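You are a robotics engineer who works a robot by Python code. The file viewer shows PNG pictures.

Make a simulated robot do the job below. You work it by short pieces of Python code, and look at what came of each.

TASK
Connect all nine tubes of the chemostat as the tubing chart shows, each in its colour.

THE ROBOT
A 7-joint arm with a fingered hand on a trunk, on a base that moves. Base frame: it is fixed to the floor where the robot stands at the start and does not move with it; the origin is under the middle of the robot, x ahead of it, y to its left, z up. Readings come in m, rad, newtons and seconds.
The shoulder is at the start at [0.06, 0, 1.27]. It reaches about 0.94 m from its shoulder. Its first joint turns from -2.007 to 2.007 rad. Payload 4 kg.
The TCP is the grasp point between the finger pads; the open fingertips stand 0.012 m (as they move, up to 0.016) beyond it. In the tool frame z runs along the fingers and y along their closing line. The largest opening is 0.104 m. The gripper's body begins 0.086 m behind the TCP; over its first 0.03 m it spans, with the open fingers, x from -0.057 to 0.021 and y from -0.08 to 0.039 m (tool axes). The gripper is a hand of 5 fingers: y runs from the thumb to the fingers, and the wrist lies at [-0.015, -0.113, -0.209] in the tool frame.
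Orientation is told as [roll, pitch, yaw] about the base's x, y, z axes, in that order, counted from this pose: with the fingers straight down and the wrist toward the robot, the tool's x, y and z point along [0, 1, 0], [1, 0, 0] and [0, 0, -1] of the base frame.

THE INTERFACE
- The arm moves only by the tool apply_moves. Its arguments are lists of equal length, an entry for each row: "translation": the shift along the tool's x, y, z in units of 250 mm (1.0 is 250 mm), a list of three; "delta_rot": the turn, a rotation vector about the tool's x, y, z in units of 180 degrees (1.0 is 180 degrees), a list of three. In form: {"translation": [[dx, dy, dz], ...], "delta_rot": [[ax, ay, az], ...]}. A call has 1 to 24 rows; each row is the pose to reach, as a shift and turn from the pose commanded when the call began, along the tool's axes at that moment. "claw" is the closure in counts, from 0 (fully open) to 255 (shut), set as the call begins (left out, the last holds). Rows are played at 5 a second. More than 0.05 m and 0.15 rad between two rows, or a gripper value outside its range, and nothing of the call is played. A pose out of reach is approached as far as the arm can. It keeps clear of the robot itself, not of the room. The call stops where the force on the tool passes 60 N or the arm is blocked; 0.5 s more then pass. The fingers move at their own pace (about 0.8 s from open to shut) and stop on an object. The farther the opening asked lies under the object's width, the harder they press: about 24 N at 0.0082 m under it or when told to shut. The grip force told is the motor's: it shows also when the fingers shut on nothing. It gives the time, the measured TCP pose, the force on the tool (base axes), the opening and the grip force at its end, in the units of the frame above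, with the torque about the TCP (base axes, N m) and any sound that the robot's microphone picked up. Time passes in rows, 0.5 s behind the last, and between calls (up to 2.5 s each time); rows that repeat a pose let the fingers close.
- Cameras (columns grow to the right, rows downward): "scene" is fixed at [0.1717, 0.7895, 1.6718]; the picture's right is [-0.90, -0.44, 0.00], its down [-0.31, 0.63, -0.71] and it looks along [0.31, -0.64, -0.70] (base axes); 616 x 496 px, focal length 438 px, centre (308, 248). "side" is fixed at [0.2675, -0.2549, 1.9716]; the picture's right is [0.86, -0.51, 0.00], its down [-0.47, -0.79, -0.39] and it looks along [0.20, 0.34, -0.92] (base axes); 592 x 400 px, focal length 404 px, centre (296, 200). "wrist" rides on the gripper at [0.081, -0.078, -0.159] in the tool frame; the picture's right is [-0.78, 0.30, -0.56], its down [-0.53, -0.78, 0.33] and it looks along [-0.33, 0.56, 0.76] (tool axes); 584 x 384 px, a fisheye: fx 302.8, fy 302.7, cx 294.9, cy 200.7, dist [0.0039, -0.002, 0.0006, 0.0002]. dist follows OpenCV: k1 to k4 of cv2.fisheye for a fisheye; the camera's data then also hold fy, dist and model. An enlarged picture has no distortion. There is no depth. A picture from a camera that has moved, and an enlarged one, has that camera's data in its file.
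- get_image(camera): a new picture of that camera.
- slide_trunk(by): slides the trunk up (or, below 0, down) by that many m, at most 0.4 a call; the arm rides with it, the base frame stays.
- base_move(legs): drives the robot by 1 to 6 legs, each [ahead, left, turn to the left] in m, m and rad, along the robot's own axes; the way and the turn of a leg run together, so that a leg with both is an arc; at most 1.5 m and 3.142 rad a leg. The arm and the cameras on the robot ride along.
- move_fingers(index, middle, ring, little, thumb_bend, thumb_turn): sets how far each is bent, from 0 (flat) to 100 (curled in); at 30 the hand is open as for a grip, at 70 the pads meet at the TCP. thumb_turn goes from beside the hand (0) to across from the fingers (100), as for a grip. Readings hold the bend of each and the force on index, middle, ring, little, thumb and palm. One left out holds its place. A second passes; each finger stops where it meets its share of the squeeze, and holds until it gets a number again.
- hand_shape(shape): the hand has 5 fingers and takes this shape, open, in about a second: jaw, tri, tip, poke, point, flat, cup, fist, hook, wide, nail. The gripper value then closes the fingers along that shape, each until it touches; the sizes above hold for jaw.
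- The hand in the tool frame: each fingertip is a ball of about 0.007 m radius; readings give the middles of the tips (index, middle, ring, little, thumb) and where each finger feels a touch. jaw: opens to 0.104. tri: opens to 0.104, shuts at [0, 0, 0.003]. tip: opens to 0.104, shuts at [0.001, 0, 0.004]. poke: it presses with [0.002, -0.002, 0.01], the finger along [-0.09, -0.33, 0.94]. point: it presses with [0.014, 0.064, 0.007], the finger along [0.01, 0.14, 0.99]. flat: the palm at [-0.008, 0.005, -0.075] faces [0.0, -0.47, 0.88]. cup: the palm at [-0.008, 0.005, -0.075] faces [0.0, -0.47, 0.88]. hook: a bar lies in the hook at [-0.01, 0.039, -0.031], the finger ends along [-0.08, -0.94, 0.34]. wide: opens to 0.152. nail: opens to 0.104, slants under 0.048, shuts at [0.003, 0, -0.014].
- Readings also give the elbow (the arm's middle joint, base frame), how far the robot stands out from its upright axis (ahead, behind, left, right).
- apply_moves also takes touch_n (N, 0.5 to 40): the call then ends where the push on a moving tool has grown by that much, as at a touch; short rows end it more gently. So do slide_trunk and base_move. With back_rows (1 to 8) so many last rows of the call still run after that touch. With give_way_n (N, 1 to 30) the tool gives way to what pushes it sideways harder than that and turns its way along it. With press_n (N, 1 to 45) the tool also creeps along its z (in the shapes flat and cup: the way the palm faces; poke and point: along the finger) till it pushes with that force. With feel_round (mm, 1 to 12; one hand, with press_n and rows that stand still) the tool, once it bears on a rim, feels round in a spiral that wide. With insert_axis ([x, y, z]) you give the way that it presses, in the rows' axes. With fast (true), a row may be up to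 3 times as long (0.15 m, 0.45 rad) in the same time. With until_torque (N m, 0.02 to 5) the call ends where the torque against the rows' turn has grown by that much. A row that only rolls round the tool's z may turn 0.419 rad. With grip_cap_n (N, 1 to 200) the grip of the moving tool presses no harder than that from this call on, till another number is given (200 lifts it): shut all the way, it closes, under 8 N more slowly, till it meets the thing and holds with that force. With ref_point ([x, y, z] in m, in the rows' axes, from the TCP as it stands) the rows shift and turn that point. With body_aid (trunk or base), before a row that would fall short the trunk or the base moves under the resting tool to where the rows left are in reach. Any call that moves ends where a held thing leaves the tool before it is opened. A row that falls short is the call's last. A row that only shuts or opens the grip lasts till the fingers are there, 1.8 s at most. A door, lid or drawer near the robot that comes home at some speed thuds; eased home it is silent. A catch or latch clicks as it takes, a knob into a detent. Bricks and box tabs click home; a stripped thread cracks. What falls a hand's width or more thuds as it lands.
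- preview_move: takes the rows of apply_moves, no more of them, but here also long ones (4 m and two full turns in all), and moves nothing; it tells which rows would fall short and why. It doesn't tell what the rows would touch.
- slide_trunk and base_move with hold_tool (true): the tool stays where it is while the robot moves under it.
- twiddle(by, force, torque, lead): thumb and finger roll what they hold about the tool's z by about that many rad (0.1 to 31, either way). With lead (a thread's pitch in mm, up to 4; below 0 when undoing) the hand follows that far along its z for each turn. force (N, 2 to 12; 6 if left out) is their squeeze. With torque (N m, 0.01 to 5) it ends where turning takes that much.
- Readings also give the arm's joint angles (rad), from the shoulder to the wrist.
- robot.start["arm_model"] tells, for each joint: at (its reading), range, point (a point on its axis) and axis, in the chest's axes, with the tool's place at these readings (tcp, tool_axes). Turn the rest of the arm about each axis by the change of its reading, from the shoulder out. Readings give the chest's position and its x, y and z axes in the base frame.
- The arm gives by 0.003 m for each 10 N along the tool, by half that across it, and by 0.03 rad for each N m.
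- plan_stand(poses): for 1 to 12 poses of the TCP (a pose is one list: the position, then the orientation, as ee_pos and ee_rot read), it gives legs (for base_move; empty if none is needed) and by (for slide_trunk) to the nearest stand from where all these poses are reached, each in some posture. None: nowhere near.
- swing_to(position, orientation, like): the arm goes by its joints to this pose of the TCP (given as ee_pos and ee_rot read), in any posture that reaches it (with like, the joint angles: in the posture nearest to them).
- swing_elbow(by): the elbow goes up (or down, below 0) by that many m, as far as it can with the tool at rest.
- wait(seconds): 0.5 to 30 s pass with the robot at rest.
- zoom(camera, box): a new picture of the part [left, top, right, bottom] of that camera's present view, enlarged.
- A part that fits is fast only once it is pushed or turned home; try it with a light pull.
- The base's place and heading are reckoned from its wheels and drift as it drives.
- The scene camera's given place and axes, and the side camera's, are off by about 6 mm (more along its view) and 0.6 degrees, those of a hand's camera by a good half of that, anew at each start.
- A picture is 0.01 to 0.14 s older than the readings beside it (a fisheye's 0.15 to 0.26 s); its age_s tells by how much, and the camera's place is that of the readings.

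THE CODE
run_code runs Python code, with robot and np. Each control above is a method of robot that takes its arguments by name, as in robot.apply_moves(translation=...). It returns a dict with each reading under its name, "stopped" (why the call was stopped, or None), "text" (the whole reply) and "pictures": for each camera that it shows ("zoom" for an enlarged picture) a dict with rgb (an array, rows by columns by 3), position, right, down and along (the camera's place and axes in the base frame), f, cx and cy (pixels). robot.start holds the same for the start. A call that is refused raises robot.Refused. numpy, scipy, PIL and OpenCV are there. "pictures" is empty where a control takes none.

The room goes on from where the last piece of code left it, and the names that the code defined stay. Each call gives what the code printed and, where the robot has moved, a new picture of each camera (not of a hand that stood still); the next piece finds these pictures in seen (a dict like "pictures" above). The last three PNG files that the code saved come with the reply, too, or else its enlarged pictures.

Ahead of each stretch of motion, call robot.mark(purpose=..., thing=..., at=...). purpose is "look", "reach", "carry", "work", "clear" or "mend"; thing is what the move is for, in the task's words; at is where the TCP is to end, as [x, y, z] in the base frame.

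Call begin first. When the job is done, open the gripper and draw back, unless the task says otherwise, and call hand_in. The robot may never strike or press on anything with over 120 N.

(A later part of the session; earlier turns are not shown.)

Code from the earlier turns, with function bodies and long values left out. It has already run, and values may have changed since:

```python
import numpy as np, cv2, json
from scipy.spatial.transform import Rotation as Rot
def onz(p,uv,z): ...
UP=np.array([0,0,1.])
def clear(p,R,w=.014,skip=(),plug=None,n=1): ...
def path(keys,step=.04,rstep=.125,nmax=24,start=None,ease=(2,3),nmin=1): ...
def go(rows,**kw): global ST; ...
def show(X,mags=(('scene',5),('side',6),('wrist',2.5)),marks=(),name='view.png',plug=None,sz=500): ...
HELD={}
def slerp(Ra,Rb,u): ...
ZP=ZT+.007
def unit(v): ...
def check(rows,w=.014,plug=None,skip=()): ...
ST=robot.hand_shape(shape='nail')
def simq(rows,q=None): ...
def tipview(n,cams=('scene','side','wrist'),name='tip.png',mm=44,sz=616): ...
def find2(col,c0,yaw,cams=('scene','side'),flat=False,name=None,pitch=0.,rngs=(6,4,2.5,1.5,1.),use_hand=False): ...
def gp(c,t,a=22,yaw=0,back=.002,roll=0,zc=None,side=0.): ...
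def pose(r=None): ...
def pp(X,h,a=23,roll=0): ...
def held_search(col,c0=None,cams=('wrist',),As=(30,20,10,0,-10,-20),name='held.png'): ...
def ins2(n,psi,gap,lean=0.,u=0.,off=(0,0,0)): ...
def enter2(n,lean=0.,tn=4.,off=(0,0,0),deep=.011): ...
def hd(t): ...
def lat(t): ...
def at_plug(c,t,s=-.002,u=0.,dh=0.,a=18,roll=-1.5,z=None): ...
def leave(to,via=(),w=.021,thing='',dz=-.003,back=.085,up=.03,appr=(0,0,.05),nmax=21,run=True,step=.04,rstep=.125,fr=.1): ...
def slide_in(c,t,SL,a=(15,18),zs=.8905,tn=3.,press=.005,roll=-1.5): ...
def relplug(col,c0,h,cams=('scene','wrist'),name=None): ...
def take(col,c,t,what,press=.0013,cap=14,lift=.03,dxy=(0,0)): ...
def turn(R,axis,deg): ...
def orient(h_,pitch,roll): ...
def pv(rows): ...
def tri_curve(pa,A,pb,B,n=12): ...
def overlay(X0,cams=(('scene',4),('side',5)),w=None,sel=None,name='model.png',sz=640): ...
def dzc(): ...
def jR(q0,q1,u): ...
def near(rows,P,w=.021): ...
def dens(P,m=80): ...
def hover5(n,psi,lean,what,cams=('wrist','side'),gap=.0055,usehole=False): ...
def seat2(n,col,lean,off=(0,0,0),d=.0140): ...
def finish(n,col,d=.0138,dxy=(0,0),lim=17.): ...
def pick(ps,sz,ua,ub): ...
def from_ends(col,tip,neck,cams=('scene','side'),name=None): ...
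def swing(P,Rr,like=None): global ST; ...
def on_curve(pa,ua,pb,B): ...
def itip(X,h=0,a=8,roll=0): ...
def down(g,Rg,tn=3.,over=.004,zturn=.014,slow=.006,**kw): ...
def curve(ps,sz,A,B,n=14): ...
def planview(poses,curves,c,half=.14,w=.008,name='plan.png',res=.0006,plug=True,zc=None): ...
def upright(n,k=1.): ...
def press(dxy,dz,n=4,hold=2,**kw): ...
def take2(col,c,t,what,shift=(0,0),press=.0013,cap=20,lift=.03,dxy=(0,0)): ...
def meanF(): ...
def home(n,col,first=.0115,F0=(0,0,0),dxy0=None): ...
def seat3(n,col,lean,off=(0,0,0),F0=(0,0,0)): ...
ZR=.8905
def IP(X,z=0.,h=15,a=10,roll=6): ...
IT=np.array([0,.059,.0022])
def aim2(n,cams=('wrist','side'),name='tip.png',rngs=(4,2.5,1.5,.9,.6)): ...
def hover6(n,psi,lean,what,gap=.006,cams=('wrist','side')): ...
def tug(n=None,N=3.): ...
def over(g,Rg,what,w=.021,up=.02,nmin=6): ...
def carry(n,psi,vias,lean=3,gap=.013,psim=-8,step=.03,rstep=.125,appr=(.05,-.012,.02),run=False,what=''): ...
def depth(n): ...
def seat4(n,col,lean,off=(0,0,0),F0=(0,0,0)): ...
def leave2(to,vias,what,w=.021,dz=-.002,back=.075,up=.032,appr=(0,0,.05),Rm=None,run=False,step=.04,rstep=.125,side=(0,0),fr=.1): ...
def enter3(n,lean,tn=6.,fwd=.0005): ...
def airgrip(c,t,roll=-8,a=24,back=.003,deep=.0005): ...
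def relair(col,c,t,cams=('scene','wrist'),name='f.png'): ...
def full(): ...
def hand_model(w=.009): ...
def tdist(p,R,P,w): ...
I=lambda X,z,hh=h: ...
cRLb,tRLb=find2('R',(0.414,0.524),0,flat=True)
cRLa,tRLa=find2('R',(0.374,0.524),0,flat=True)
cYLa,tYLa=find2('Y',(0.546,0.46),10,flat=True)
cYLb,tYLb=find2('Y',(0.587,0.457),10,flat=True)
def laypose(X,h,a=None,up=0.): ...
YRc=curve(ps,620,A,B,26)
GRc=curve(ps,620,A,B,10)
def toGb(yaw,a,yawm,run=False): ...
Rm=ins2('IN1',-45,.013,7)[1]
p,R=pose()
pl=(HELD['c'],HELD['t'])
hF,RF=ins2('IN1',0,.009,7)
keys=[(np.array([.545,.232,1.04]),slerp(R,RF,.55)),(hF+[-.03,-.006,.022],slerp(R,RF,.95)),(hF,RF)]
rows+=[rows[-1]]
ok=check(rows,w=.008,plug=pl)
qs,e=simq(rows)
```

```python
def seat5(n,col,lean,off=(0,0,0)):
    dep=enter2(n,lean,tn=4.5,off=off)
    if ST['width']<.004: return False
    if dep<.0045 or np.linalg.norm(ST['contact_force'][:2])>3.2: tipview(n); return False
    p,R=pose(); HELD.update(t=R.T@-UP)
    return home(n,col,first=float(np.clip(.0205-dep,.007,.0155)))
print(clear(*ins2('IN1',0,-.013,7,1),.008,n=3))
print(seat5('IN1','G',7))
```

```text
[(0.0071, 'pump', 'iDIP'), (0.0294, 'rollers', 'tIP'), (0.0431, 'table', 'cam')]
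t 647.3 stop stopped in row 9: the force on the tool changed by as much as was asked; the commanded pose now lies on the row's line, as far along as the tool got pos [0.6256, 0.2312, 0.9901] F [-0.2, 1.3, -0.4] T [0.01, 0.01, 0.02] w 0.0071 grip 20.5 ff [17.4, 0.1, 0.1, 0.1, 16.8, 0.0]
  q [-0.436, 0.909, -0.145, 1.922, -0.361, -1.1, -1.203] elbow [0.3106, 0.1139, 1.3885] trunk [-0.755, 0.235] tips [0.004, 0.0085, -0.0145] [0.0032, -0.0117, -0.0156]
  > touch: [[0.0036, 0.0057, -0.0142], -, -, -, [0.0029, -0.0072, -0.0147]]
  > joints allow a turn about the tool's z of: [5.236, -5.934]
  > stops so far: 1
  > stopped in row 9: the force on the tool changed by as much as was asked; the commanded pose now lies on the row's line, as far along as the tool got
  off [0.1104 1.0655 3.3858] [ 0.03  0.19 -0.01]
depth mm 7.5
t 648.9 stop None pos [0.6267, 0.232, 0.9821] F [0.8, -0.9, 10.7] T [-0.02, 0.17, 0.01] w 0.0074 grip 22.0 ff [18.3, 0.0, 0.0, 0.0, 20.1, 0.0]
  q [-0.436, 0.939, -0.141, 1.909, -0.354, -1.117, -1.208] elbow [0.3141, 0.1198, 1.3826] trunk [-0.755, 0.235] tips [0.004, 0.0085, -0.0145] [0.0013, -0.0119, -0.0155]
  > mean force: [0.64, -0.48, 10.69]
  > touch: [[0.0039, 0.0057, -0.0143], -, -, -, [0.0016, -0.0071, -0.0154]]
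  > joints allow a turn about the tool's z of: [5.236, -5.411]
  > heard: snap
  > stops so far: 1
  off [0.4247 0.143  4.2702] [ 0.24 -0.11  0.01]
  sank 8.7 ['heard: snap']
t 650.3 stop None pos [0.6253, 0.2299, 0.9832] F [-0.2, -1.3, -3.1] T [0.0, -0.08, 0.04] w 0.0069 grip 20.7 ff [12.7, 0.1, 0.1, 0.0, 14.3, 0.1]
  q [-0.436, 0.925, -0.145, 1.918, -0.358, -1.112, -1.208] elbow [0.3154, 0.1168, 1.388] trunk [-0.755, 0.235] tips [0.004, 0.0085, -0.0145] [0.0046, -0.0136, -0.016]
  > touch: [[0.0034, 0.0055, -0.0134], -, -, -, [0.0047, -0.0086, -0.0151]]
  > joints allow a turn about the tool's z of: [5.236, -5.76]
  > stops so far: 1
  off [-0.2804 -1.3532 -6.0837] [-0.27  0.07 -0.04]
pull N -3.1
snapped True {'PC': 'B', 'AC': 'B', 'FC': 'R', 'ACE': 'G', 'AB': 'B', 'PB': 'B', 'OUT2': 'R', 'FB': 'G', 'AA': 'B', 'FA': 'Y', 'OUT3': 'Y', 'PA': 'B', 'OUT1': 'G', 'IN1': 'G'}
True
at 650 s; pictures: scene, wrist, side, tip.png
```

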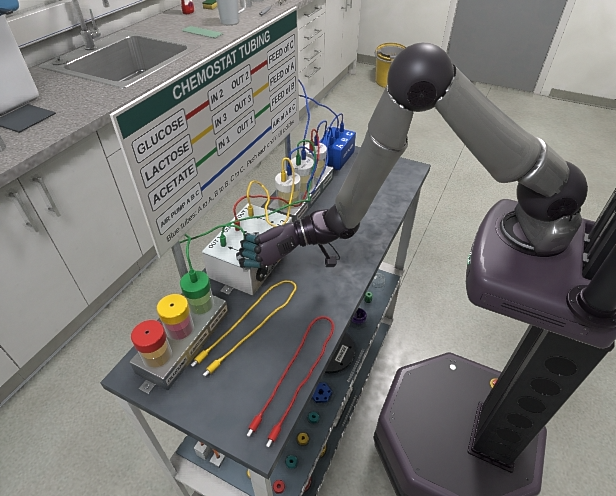

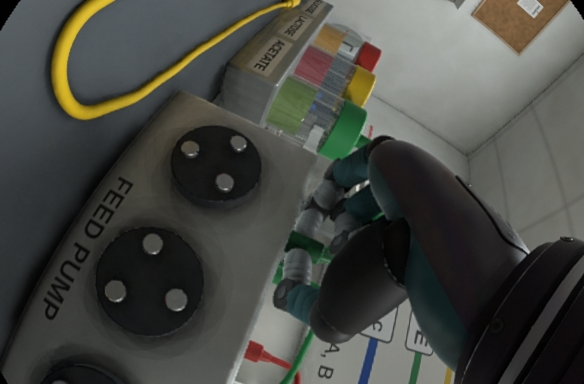

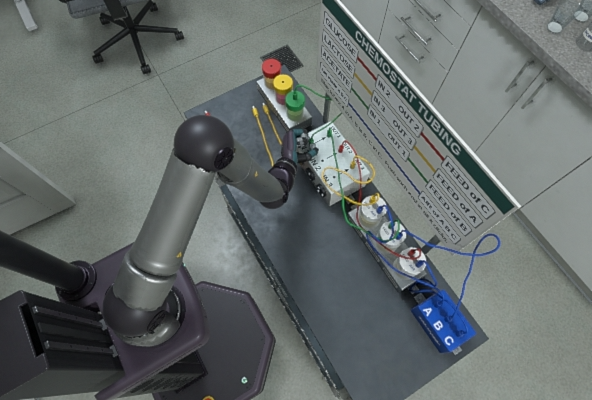

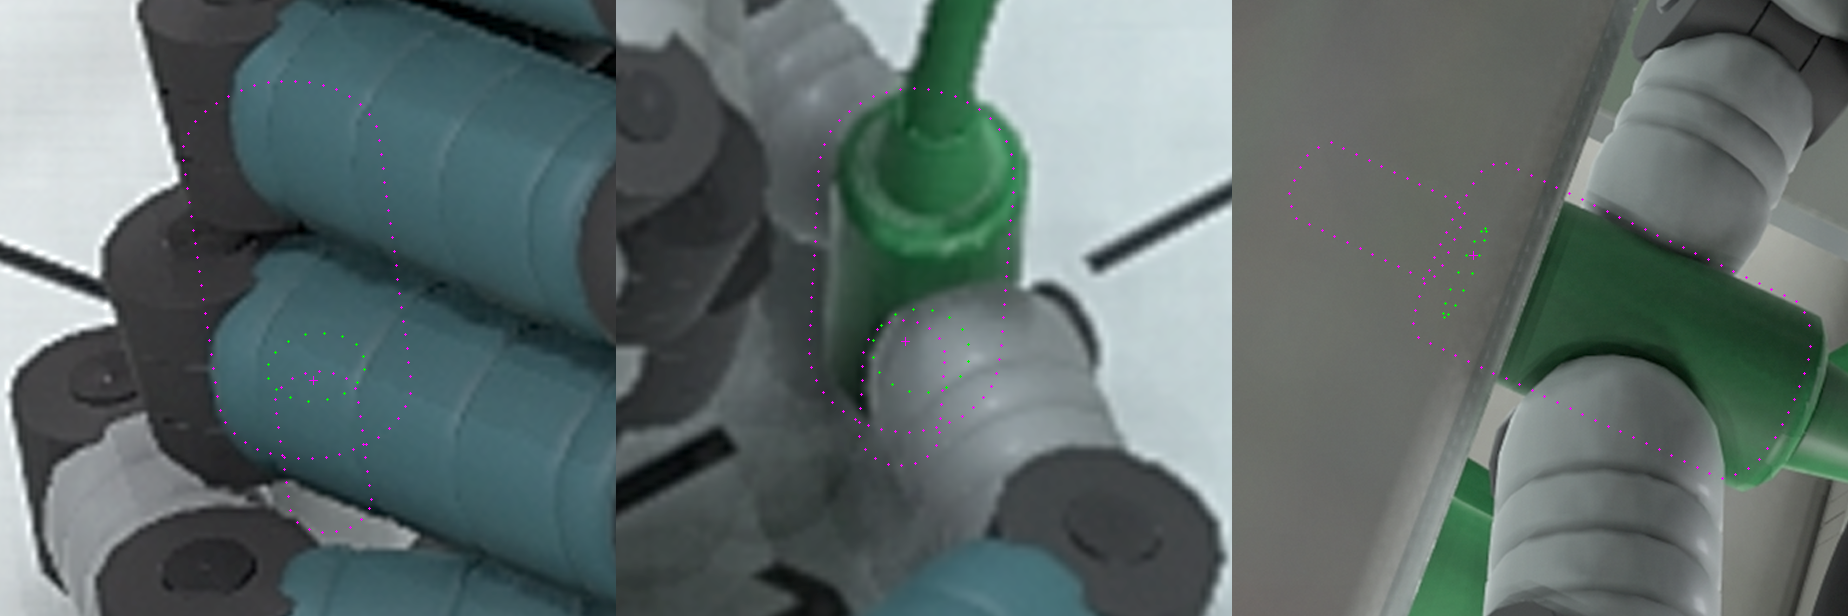

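```python
cRLb,tRLb=find2('R',cRLb,0,flat=True); cRLa,tRLa=find2('R',cRLa,0,flat=True)
cYLa,tYLa=find2('Y',cYLa,12,flat=True); cYLb,tYLb=find2('Y',cYLb,11,flat=True,name='f.png')
TT=np.array([0,-.060,.0022])
def TP(X,z=0.,h=0,a=14,roll=-6):
    Rr=pp((0,0,0),h,a,roll)[1]; return np.array([X[0],X[1],ZR+.001+z])-Rr@TT,Rr
p,R=pose(); d=unit(np.r_[R[:2,2],0]); p1=p+[0,0,.001]
xm=(cRLa[0]+cRLb[0])/2; S=(xm,cRLb[1]-.006)
E=TP(S,.024,6,20,-5); print(clear(*TP(S,0,6,20,-5),.104,n=3),(TP(S,0,6,20,-5)[0]+E[1]@IT).round(3))
Rm=slerp(Rot.from_rotvec([0,0,np.radians(-50)]).as_matrix()@R,E[1],.3)
keys=[(p1-d*.035+[0,0,.009],R),(p1+[-.115,.005,.04],slerp(R,Rm,.12)),(np.array([.475,.31,1.025]),slerp(R,Rm,.75)),(np.array([.46,.43,.99]),slerp(Rm,E[1],.4)),(E[0]+[0,-.005,.04],slerp(Rm,E[1],.93)),E]
rows=[(p1,R),(p1,R)]+path(keys,step=.04,rstep=.135,start=(p1,R),ease=(4,3),nmax=21); rows+=[rows[-1]]
ok=check(rows[3:],w=.104); qs,e=simq(rows); print(np.abs(np.diff(qs,axis=0)).max(),qs[::3].round(2)); print([int(clear(*r,.104)[0]*1000) for r in rows],[tdist(*r,np.r_[dens(YRc,80),dens(GRc,40)],.104)[0] for r in rows[:8]])
```

```text
plug [0.4146 0.5258 0.8876] yaw 0.2 pitch -0.0 inl 108 114
plug [0.3745 0.5259 0.888 ] yaw 0.2 pitch -0.3 inl 89 97
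plug [0.5504 0.4636 0.8877] yaw 12.1 pitch -0.0 inl 120 128
plug [0.5856 0.4566 0.8877] yaw 9.6 pitch -0.6 inl 128 141
[(0.0029, 'table', 'ttip'), (0.0826, 'rackL', 'itip'), (0.0923, 'GLU', 'itip')] [0.512 0.507 0.902]
rows 21 steps [0.034 0.144] least 0 (0.0137, 'pump', 'ttip') end (0.0269, 'table', 'ttip') forearm (0.121, 'table') qend [-0.81  1.    0.36  1.49  1.43 -0.72 -0.59] ik 0.0001
   ['every row is in reach']
0.2748087754047906 [[-0.44  0.93 -0.14  1.91 -0.36 -1.11 -1.21]
 [-0.46  0.89 -0.13  2.   -0.32 -1.14 -1.24]
 [-0.62  0.72 -0.02  2.24  0.13 -1.16 -1.33]
 [-0.82  0.69  0.13  2.08  0.89 -1.08 -1.47]
 [-0.87  0.76  0.24  1.8   1.38 -1.08 -1.53]
 [-0.85  0.85  0.33  1.57  1.6  -1.04 -1.4 ]
 [-0.81  0.9   0.38  1.5   1.62 -0.9  -1.08]
 [-0.8   0.98  0.36  1.49  1.47 -0.74 -0.65]]
[4, 4, 9, 13, 21, 45, 71, 84, 92, 92, 90, 88, 88, 91, 88, 87, 81, 76, 71, 63, 51, 36, 26, 26] [21, 21, 22, 22, 32, 60, 98, 125]
at 650 s; pictures: scene, wrist, side, f.png
```

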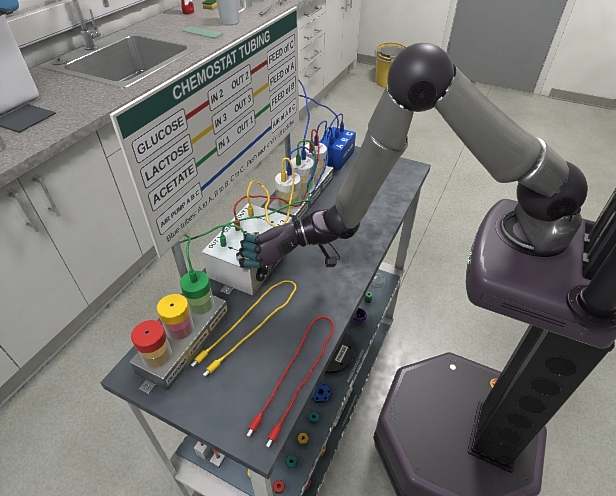

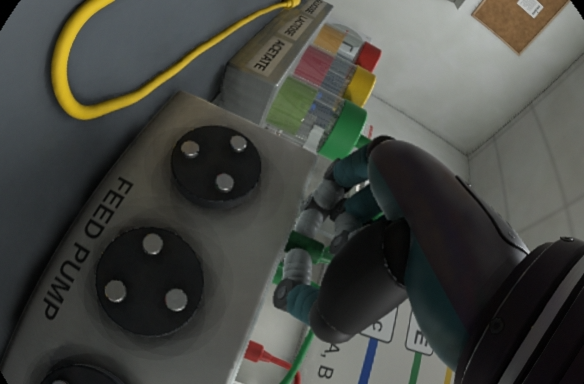

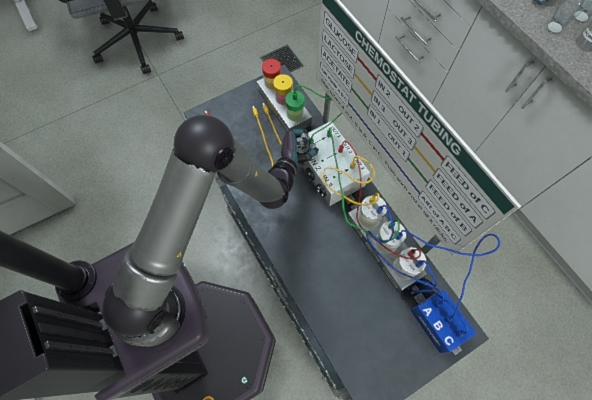

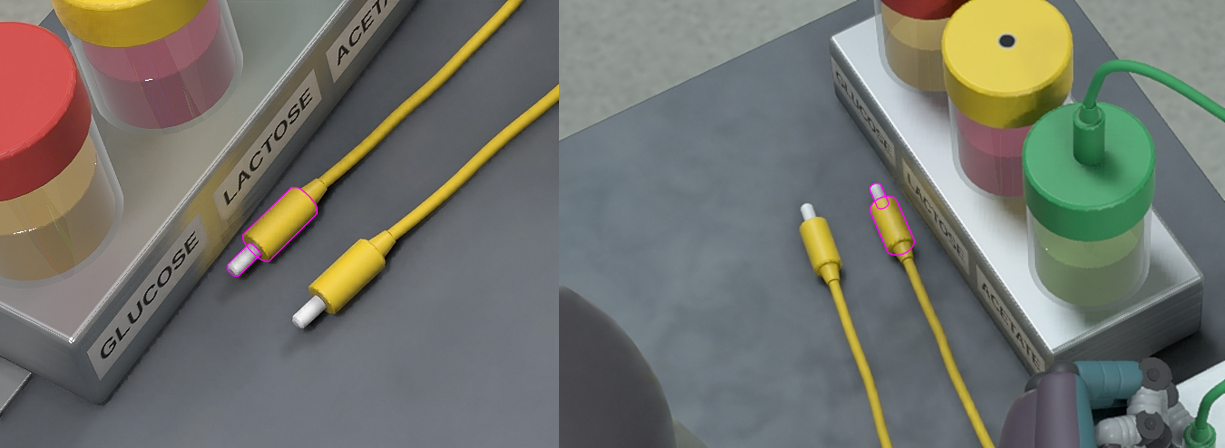

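```python
E=TP(S,.024,2,19,-5)
Rm=slerp(Rot.from_rotvec([0,0,np.radians(-50)]).as_matrix()@R,E[1],.3)
keys=[(p1-d*.035+[0,0,.009],R),(p1+[-.115,.005,.04],slerp(R,Rm,.15)),(np.array([.475,.31,1.025]),slerp(R,Rm,.8)),(np.array([.46,.43,.99]),slerp(Rm,E[1],.45)),(E[0]+[0,-.005,.04],slerp(Rm,E[1],.95)),E]
rows=[(p1,R),(p1,R)]+path(keys,step=.04,rstep=.135,start=(p1,R),ease=(4,3),nmax=21); rows+=[rows[-1]]
if check(rows[3:],w=.104):
    robot.mark(purpose='reach',thing='red glucose tube: part its two ends',at=TP(S,0,2,19,-5)[0].tolist()); go(rows,claw=0)
    p,R=pose(); tt=p+R@np.array(ST['fingertips'][4]); print('thumb',tt,'wanted',S)
    c,t=find2('R',cRLb,0,flat=True,cams=('scene','wrist')); 
    ps=show(np.array([.41,.52,.89]),mags=(('scene',5),('wrist',2)),sz=520,marks=[((tt[0],tt[1],ZP),.008)])
```

```text
rows 21 steps [0.034 0.141] least 0 (0.0135, 'pump', 'ttip') end (0.0269, 'table', 'ttip') forearm (0.121, 'table') qend [-0.8   1.    0.34  1.49  1.42 -0.67 -0.64] ik 0.0001
   ['every row is in reach']
t 656.4 stop None pos [0.4555, 0.519, 0.9242] F [-0.6, -0.2, 0.3] T [-0.01, 0.05, 0.02] w 0.0982 grip 0.0 ff [0.0, 0.0, 0.0, 0.0, 0.0, 0.0]
  q [-0.791, 0.991, 0.356, 1.491, 1.421, -0.677, -0.648] elbow [0.2678, 0.2075, 1.3671] trunk [-0.755, 0.235] tips [-0.0004, 0.0587, 0.0019] [0.0005, -0.0588, 0.0017]
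  > joints allow a turn about the tool's z of: [5.061, -4.014]
  > stops so far: 1
  off [1.4851 1.7097 2.2506] [ 0.1   0.05 -0.1 ]
thumb [0.3969 0.5215 0.9183] wanted (np.float64(0.394528664996271), np.float64(0.5198193689657395))
plug [0.4142 0.5262 0.8888] yaw 0.0 pitch 0.3 inl 142 148
at 656 s; pictures: scene, wrist, side, view.png
```

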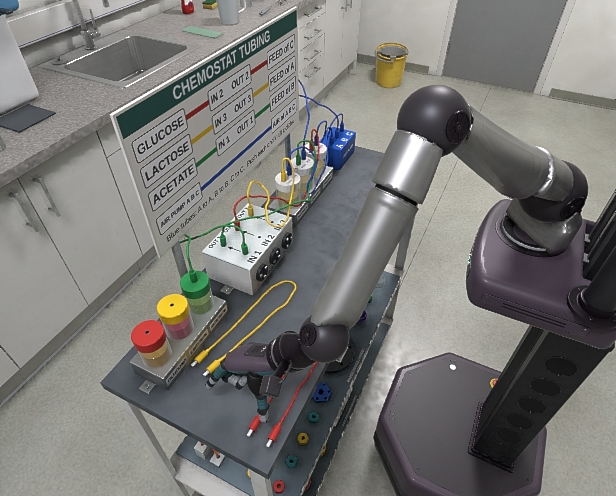

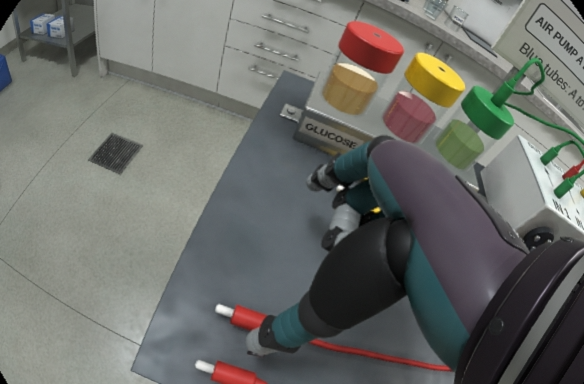

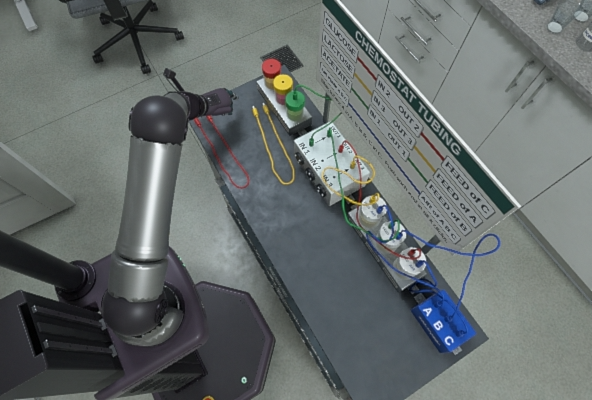

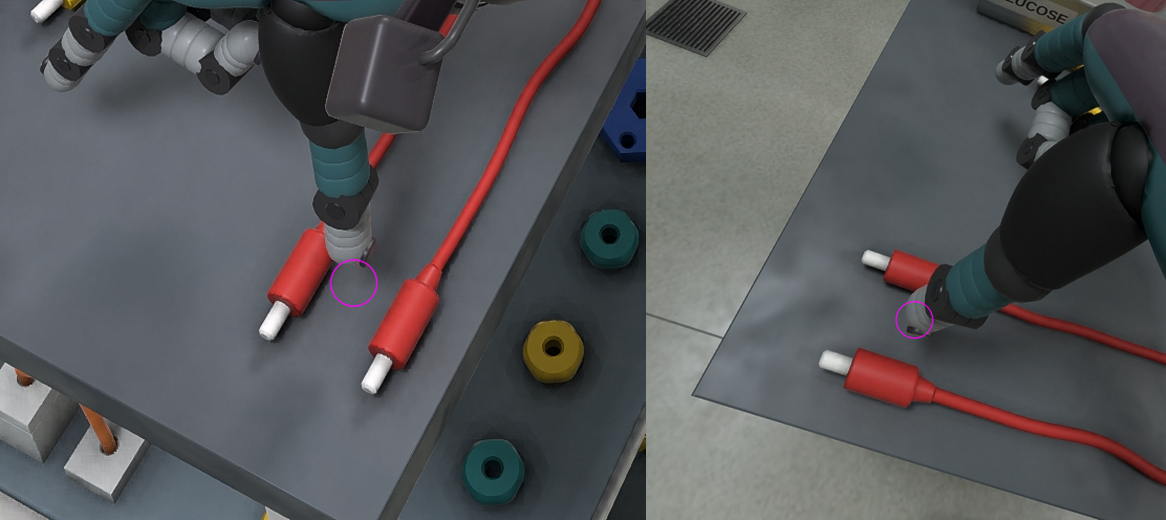

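```python
T_=lambda x,y,z,h=2: TP((x,y),z-.0008,h,19,-5)
x0=S[0]-.0008
rows=[T_(x0,.52,.017),T_(x0,.52,.009),T_(x0,.52,.003),T_(x0+.003,.52,.0003),T_(x0+.012,.52,0),T_(x0+.026,.519,0,3),T_(x0+.041,.517,0,4),T_(x0+.053,.515,0,5),T_(x0+.059,.514,0,6),T_(x0+.058,.514,.002,6),T_(x0+.053,.515,.012,7),T_(x0+.045,.516,.024,8),T_(x0+.04,.517,.030,8)]
print([round(clear(*r,.104)[0]*1000,1) for r in rows],np.abs(np.diff(simq(rows)[0],axis=0)).max())
robot.mark(purpose='reach',thing='red glucose tube: part its two ends',at=rows[8][0].tolist()); go(rows)
ps=show(np.array([.43,.51,.89]),mags=(('scene',4.5),('wrist',1.6)),sz=520)
```

```text
[19.1, 11.1, 5.1, 2.4, 2.1, 2.1, 2.1, 2.1, 2.1, 4.1, 14.1, 26.1, 32.1] 0.030384267837493928
t 659.4 stop None pos [0.4936, 0.506, 0.9278] F [0.7, -0.6, -0.3] T [-0.02, -0.04, -0.01] w 0.0982 grip 0.1 ff [0.0, 0.0, 0.1, 0.0, 0.1, 0.0]
  q [-0.752, 1.019, 0.36, 1.412, 1.504, -0.717, -0.712] elbow [0.2785, 0.2033, 1.3613] trunk [-0.755, 0.235] tips [-0.0004, 0.0587, 0.0019] [0.0008, -0.0602, 0.0012]
  > joints allow a turn about the tool's z of: [1.92, -3.491]
  > stops so far: 1
  off [ 1.0755 -1.7099  0.5653] [-0.11  0.04  0.05]
at 659 s; pictures: scene, wrist, side, view.png
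```

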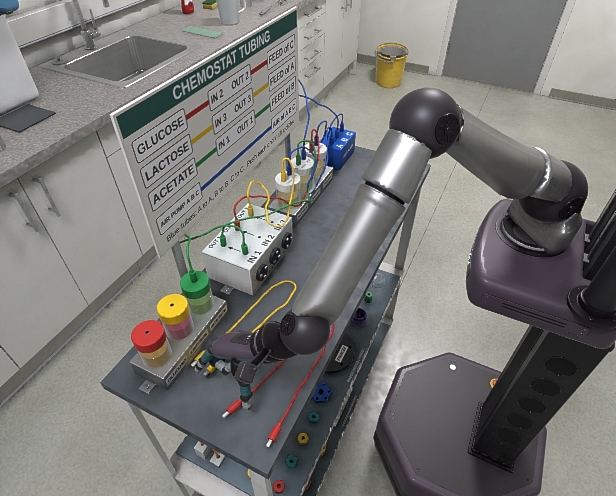

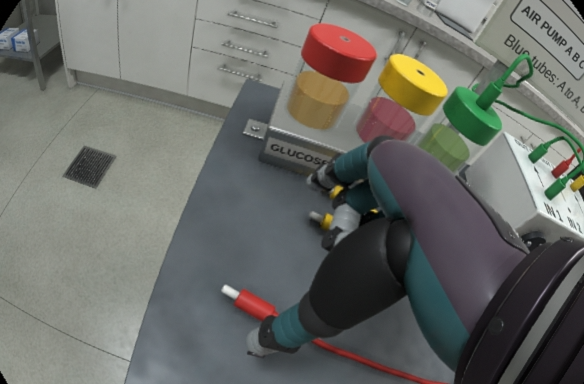

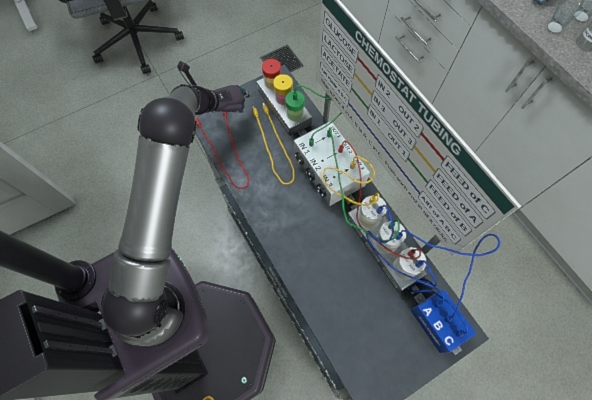

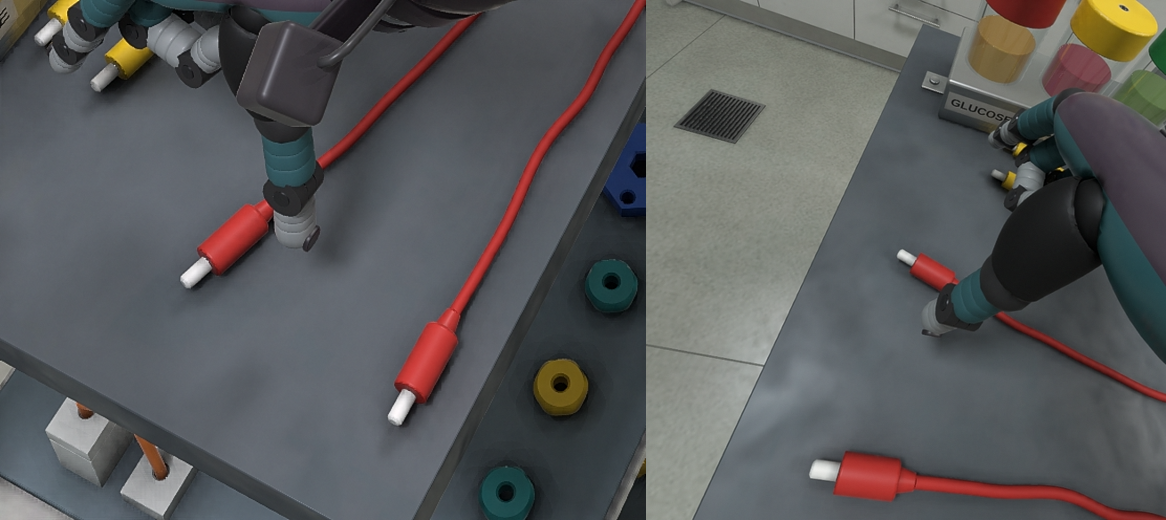

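```python
X=onz(ps[0],np.array([233,240])*ps[0]['rgb'].shape[0]/520,ZP); print(X)
cRLb,tRLb=find2('R',X[:2],20,flat=True,cams=('scene','wrist'),name='f.png'); cRLb[2]=ZP; tRLb[2]=0; tRLb=unit(tRLb)
g,Rg=gp(cRLb,tRLb,a=23,yaw=0,back=.0035,roll=-.5); print(simq([(g,Rg)])[0].round(2))
if abs(hd(tRLb)-20)<12 and np.linalg.norm(cRLb[:2]-X[:2])<.006:
    over(g,Rg,'inner end of the red glucose tube',w=.021,up=.018)
    c,t=relplug('R',cRLb,hd(tRLb),name='f.png')
```

```text
[0.4667 0.5179 0.8878]
plug [0.4653 0.5189 0.8916] yaw 17.0 pitch -0.8 inl 172 180
[[-0.82  1.15  0.36  1.36  1.5  -0.77 -0.48]]
rows 7 steps [0.012 0.051] least 5 (0.0178, 'table', 'itip') end (0.0178, 'table', 'itip') forearm (0.138, 'table') qend [-0.81  1.11  0.37  1.37  1.53 -0.78 -0.51] ik 0.0001
   ['every row is in reach']
t 661.3 stop None pos [0.4641, 0.5196, 0.8924] F [0.0, -0.8, 1.0] T [0.02, -0.03, 0.01] w 0.0193 grip 0.0 ff [0.1, 0.0, 0.1, 0.0, 0.0, 0.0]
  q [-0.81, 1.1, 0.374, 1.381, 1.529, -0.784, -0.501] elbow [0.2735, 0.2256, 1.3333] trunk [-0.755, 0.235] tips [0.0039, 0.0124, -0.016] [0.0017, -0.0154, -0.0174]
  > joints allow a turn about the tool's z of: [4.887, -1.571]
  > stops so far: 1
  off [-2.1387  1.1549  1.0004] [ 0.09 -0.1  -0.22]
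plug [0.4661 0.5184 0.8898] yaw 17.7 pitch -2.6 inl 132 149
wrist says [-1.3  0.7 -0.1] heading 17.9 inl 62 73
pinch vs plug: along -3.8 lat -1.9 up 16.8  dh -0.8
at 661 s; pictures: scene, wrist, side, f.png
```

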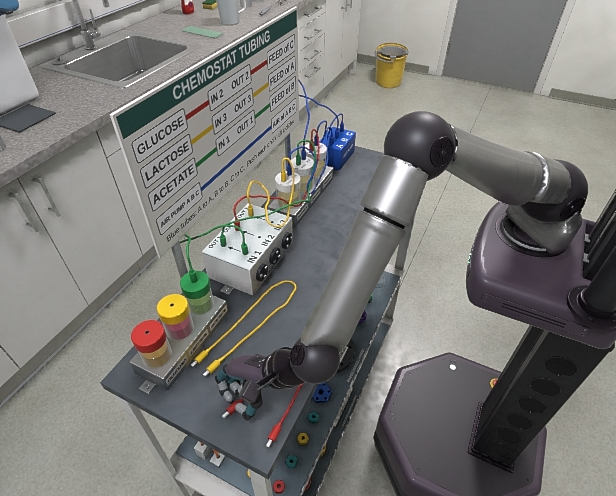

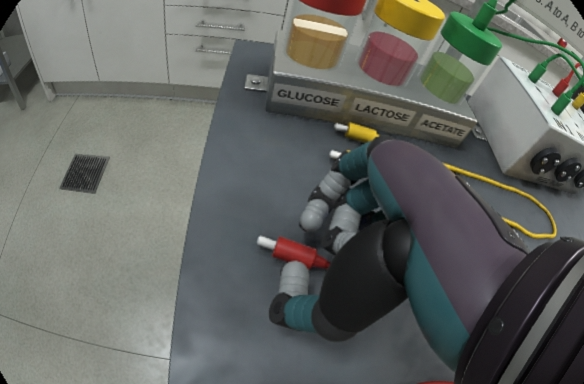

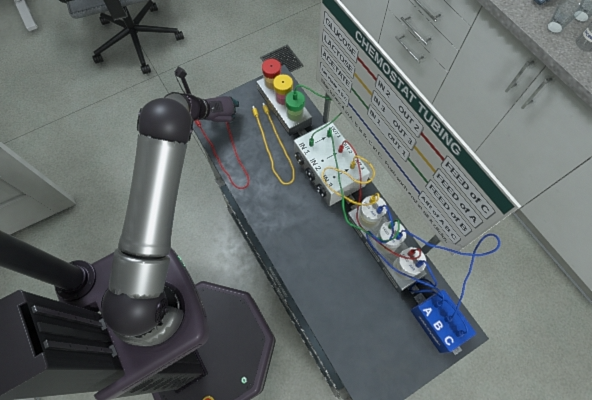

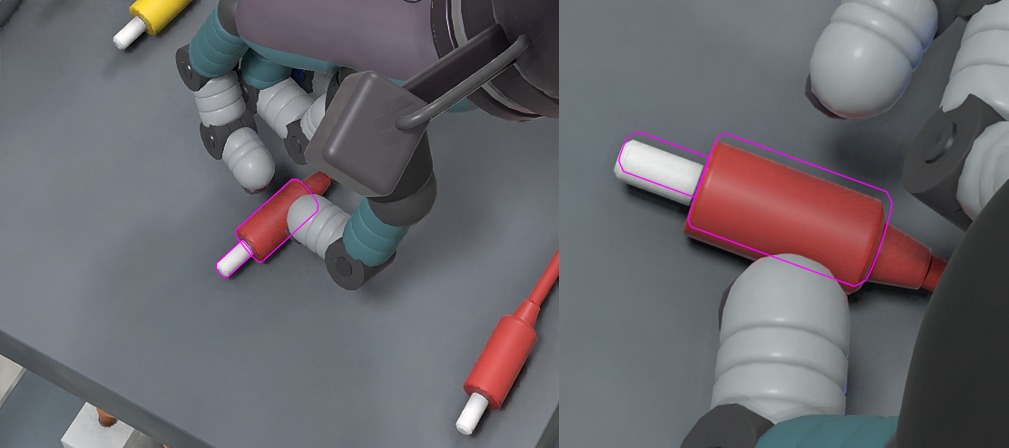

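```python
c[2]=ZP; t[2]=0; t=unit(t); cRLb,tRLb=c,t
g,Rg=gp(c,t,a=23,yaw=0,back=.0035,roll=-.3)
robot.mark(purpose='reach',thing='inner end of the red glucose tube',at=g.tolist()); down(g,Rg)
print((pose()[0]-g)*1000); c,t=relair('R',cRLb,tRLb,cams=('scene','wrist'))
```

```text
t 663.7 stop stopped in row 9: the force on the tool changed by as much as was asked; the commanded pose now lies on the row's line, as far along as the tool got pos [0.4677, 0.5189, 0.8752] F [0.5, -2.1, 1.5] T [-0.01, 0.03, -0.02] w 0.0204 grip 0.1 ff [0.0, 0.0, 0.0, 0.0, 1.2, 0.0]
  q [-0.815, 1.141, 0.363, 1.356, 1.511, -0.78, -0.476] elbow [0.2785, 0.2304, 1.32] trunk [-0.755, 0.235] tips [0.003, 0.0171, -0.0138] [0.0026, -0.0178, -0.0146]
  > touch: [-, -, -, -, [-0.002, -0.0211, -0.0067]]
  > joints allow a turn about the tool's z of: [4.887, -1.571]
  > stops so far: 1
  > stopped in row 9: the force on the tool changed by as much as was asked; the commanded pose now lies on the row's line, as far along as the tool got
  off [1.4934 0.5354 5.7202] [-0.03 -0.11  0.07]
[1.3963 0.2433 1.6026]
plug [0.466  0.5183 0.8897] yaw 18.0 pitch -2.4 inl 147 168
plug in tool mm [ 2.5 -0.3  0.8] a,side (np.float64(25.4), np.float64(0.2))
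at 664 s; pictures: scene, wrist, side, f.png
```

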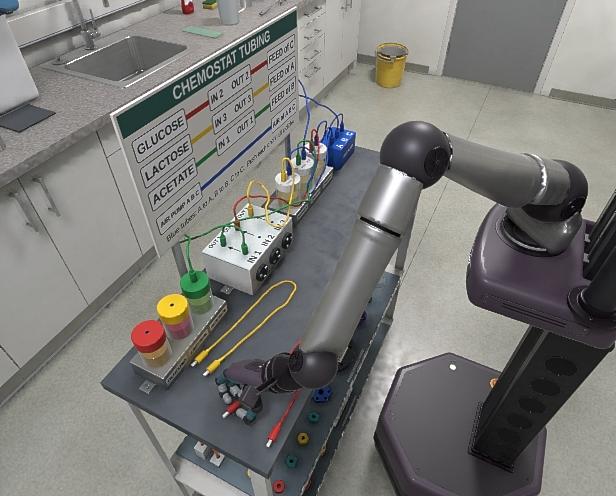

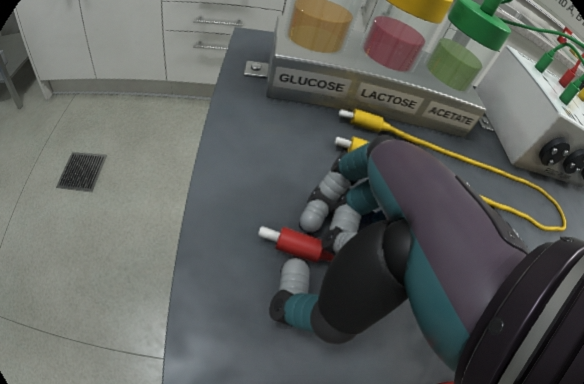

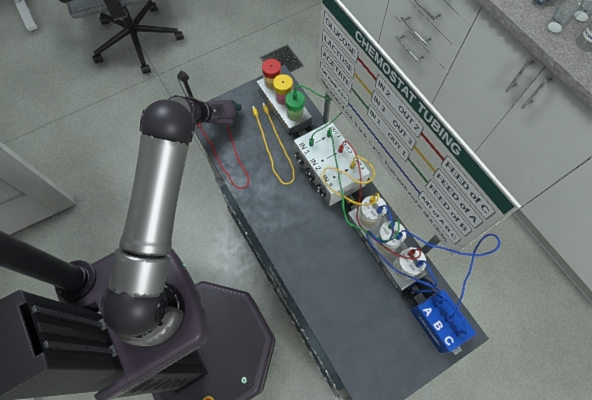

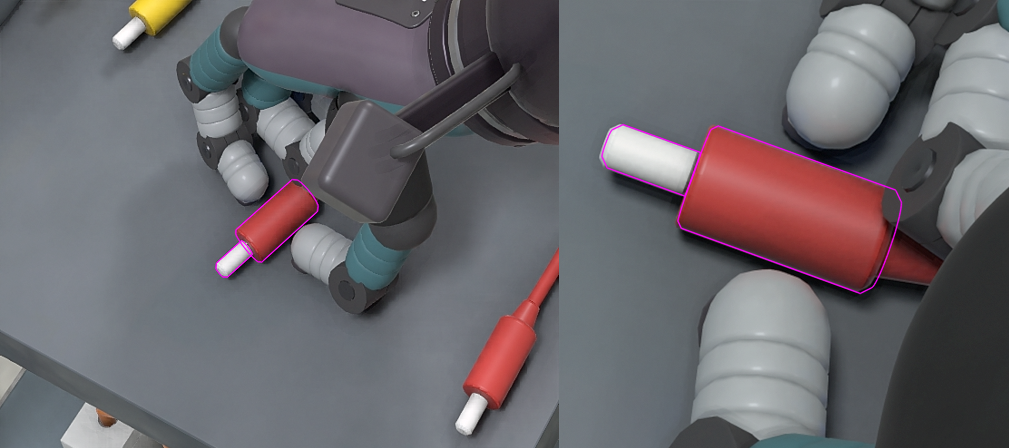

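```python
take2('R',cRLb,tRLb,'inner end of the red glucose tube',shift=(-.0006,0),press=.002,cap=20,lift=.03,dxy=(.002,-.008))
if ST['width']>.004:
    rows=carry('IN2',17,[((.475,.485,.945),.25),((.485,.40,.99),.75),((.50,.27,1.01),1.25)],lean=3,gap=.009,psim=-50,appr=(.065,-.0,.006),run=False)
    qs,e=simq(rows); print(np.abs(np.diff(qs,axis=0)).max(axis=1).round(2)); print(np.array([r[0] for r in rows]).round(3)); print([tdist(*r,np.r_[dens(YRc,80),dens(GRc,40)],.008)[0] for r in rows])
```

```text
t 665.3 stop None pos [0.4654, 0.5181, 0.873] F [-1.5, -0.2, 3.7] T [-0.02, 0.05, 0.0] w 0.0083 grip 20.1 ff [16.1, 0.0, 0.0, 0.1, 20.2, 0.0]
  q [-0.815, 1.141, 0.361, 1.361, 1.506, -0.78, -0.468] elbow [0.2774, 0.2342, 1.3217] trunk [-0.755, 0.235] tips [0.0037, 0.0093, -0.0148] [0.0038, -0.0128, -0.0159]
  > mean force: [-0.45, 0.32, 3.35]
  > touch: [[0.0038, 0.0058, -0.015], -, -, -, [0.0021, -0.0091, -0.0142]]
  > joints allow a turn about the tool's z of: [4.712, -1.571]
  > stops so far: 1
  off [-0.9145 -0.8079  0.4616] [ 0.08  0.01 -0.03]
t 667.1 stop None pos [0.4695, 0.5109, 0.9015] F [1.2, 1.1, -0.3] T [0.03, -0.01, 0.01] w 0.0078 grip 8.6 ff [7.7, 0.1, 0.1, 0.0, 7.3, 0.0]
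  q [-0.787, 1.07, 0.38, 1.41, 1.534, -0.785, -0.506] elbow [0.2766, 0.2175, 1.3421] trunk [-0.755, 0.235] tips [0.0037, 0.0103, -0.0138] [0.0043, -0.0133, -0.0142]
  > touch: [[0.0045, 0.0062, -0.0136], -, -, -, [0.0032, -0.0073, -0.0141]]
  > joints allow a turn about the tool's z of: [4.887, -1.745]
  > stops so far: 1
  off [ 1.8089  0.6167 -1.5159] [-0.03 -0.1  -0.03]
held [  5.9  -1.5 -12.7] a,side (np.float64(24.6), np.float64(1.5)) pinch at -2.9 miss [ 0.1  0.5 -0.3] inl 55 67 shift [[-0.0, 0.0]] | world tip [0.4766 0.5351 0.9156] tilt [19. 54.]
rows 24 steps [0.028 0.138] least 22 (0.009, 'pump', 'ptip') end (0.009, 'pump', 'ptip') forearm (0.106, 'colA') qend [ 0.07  0.81  0.13  1.8  -1.3  -0.86 -0.76] ik 0.0001
   ['every row is in reach']
[[-0.79  1.07  0.39  1.4   1.56 -0.8  -0.58]
 [-0.79  1.01  0.4   1.39  1.64 -0.93 -1.02]
 [-0.81  0.96  0.39  1.42  1.64 -1.05 -1.4 ]
 [-0.82  0.89  0.34  1.55  1.53 -1.08 -1.67]
 [-0.78  0.76  0.24  1.86  1.22 -0.98 -1.72]
 [-0.57  0.64  0.13  2.16  0.46 -0.87 -1.48]
 [-0.1   0.65  0.13  2.16 -0.61 -0.84 -1.13]
 [ 0.07  0.79  0.13  1.84 -1.26 -0.86 -0.79]]
[32, 40, 51, 59, 66, 72, 77, 81, 85, 89, 93, 96, 99, 92, 79, 70, 63, 53, 38, 18, 11, 9, 9, 9]
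[0.12 0.17 0.15 0.14 0.13 0.12 0.11 0.09 0.07 0.08 0.1  0.14 0.2  0.26 0.31 0.35 0.36 0.36 0.34 0.21 0.09 0.04 0.  ]
[[0.47  0.508 0.907]
 [0.471 0.502 0.915]
 [0.473 0.493 0.928]
 [0.475 0.482 0.939]
 [0.476 0.471 0.949]
 [0.478 0.459 0.958]
 [0.48  0.446 0.966]
 [0.481 0.432 0.973]
 [0.483 0.416 0.98 ]
 [0.485 0.397 0.986]
 [0.488 0.376 0.992]
 [0.491 0.351 0.997]
 [0.494 0.324 1.002]
 [0.499 0.296 1.005]
 [0.507 0.27  1.008]
 [0.516 0.245 1.009]
 [0.527 0.223 1.01 ]
 [0.539 0.203 1.01 ]
 [0.555 0.185 1.01 ]
 [0.578 0.173 1.008]
 [0.603 0.17  1.006]
 [0.619 0.173 1.005]
 [0.627 0.175 1.004]
 [0.627 0.175 1.004]]
[280, 275, 269, 266, 263, 257, 251, 246, 240, 232, 223, 213, 200, 183, 160, 133, 107, 82, 56, 28, 8, 0, -1, -1]
at 667 s; pictures: scene, wrist, side, held.png
```

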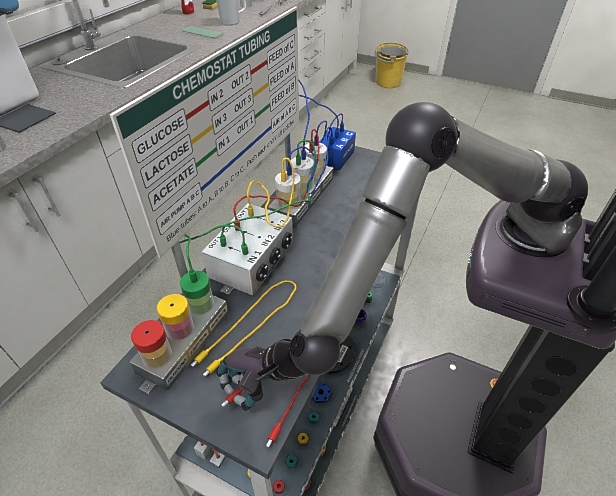

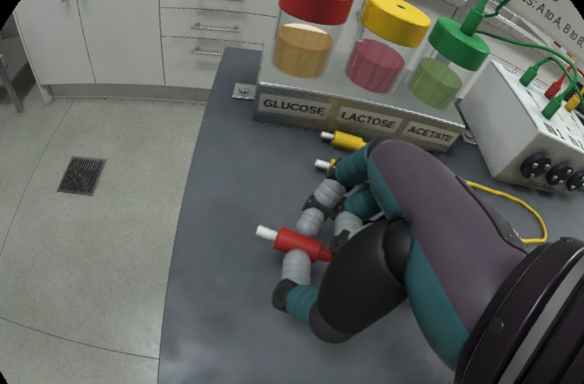

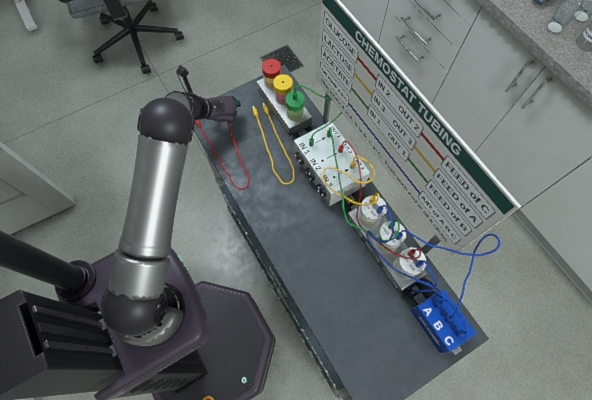

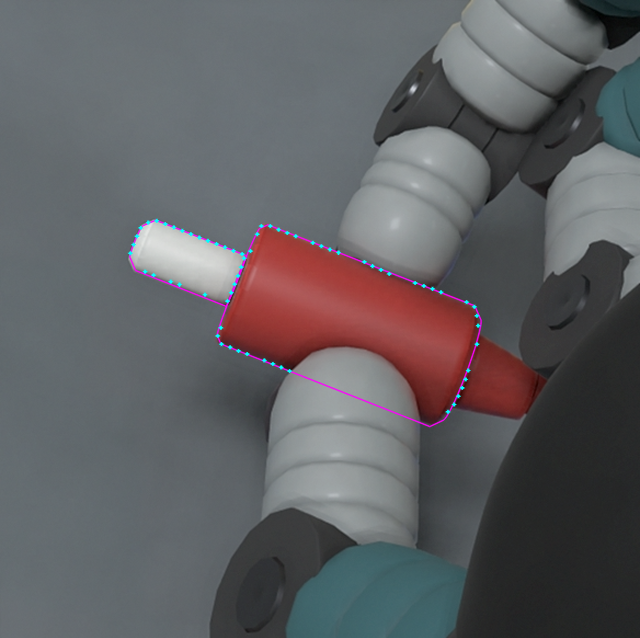

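```python
p,R=pose(); pl=(HELD['c'],HELD['t']); hF,RF=ins2('IN2',17,.009,3); Rm=ins2('IN2',-50,.009,6)[1]
keys=[(np.array([.475,.485,.945]),slerp(R,Rm,.25)),(np.array([.48,.40,.99]),slerp(R,Rm,.8)),(np.array([.49,.27,1.01]),slerp(Rm,RF,.3)),(np.array([.525,.175,1.012]),slerp(Rm,RF,.85))]
rows=path(keys,step=.03,rstep=.125,ease=(2,2))
ok=check(rows,w=.008,plug=pl); print(np.abs(np.diff(simq(rows)[0],axis=0)).max())
if ok:
    robot.mark(purpose='carry',thing='red glucose tube end to IN 2',at=hF.tolist()); go(rows)
    if ST['width']>.004: held_search('R',name='held.png',As=(30,22,14,6,-2))
    ps=show(np.array([.50,.30,.95]),mags=(('scene',2.0),('side',2.5)),sz=600)
```

```text
rows 23 steps [0.026 0.123] least 0 (0.0321, 'table', 'pbody') end (0.0658, 'rollers', 'ptip') forearm (0.153, 'table') qend [-0.06  0.62  0.09  2.22 -0.82 -0.92 -1.08] ik 0.0001
   ['every row is in reach']
0.31734440323282587
t 672.4 stop None pos [0.5264, 0.1733, 1.0103] F [-1.0, 0.1, 0.1] T [0.03, -0.01, -0.01] w 0.0069 grip 9.1 ff [7.1, 0.0, 0.1, 0.0, 7.1, 0.0]
  q [-0.037, 0.62, 0.101, 2.225, -0.826, -0.915, -1.08] elbow [0.2621, 0.0044, 1.4575] trunk [-0.755, 0.235] tips [0.004, 0.0092, -0.0142] [0.0032, -0.0125, -0.0147]
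  > touch: [[0.0017, 0.0052, -0.0108], -, -, -, [0.0023, -0.0085, -0.0125]]
  > joints allow a turn about the tool's z of: [2.269, -3.491]
  > stops so far: 1
  off [ 1.13   -0.9395 -1.4841] [ 0.11  0.4  -0.01]
held [  5.   -1.9 -11.5] a,side (np.float64(21.6), np.float64(2.4)) pinch at -2.6 miss [ 0.3  0.8 -1. ] inl 51 72 shift [[-0.0, 0.0]] | world tip [0.5108 0.1706 0.9869] tilt [-6.9  0.3]
at 673 s; pictures: scene, wrist, side, held.png, view.png
```

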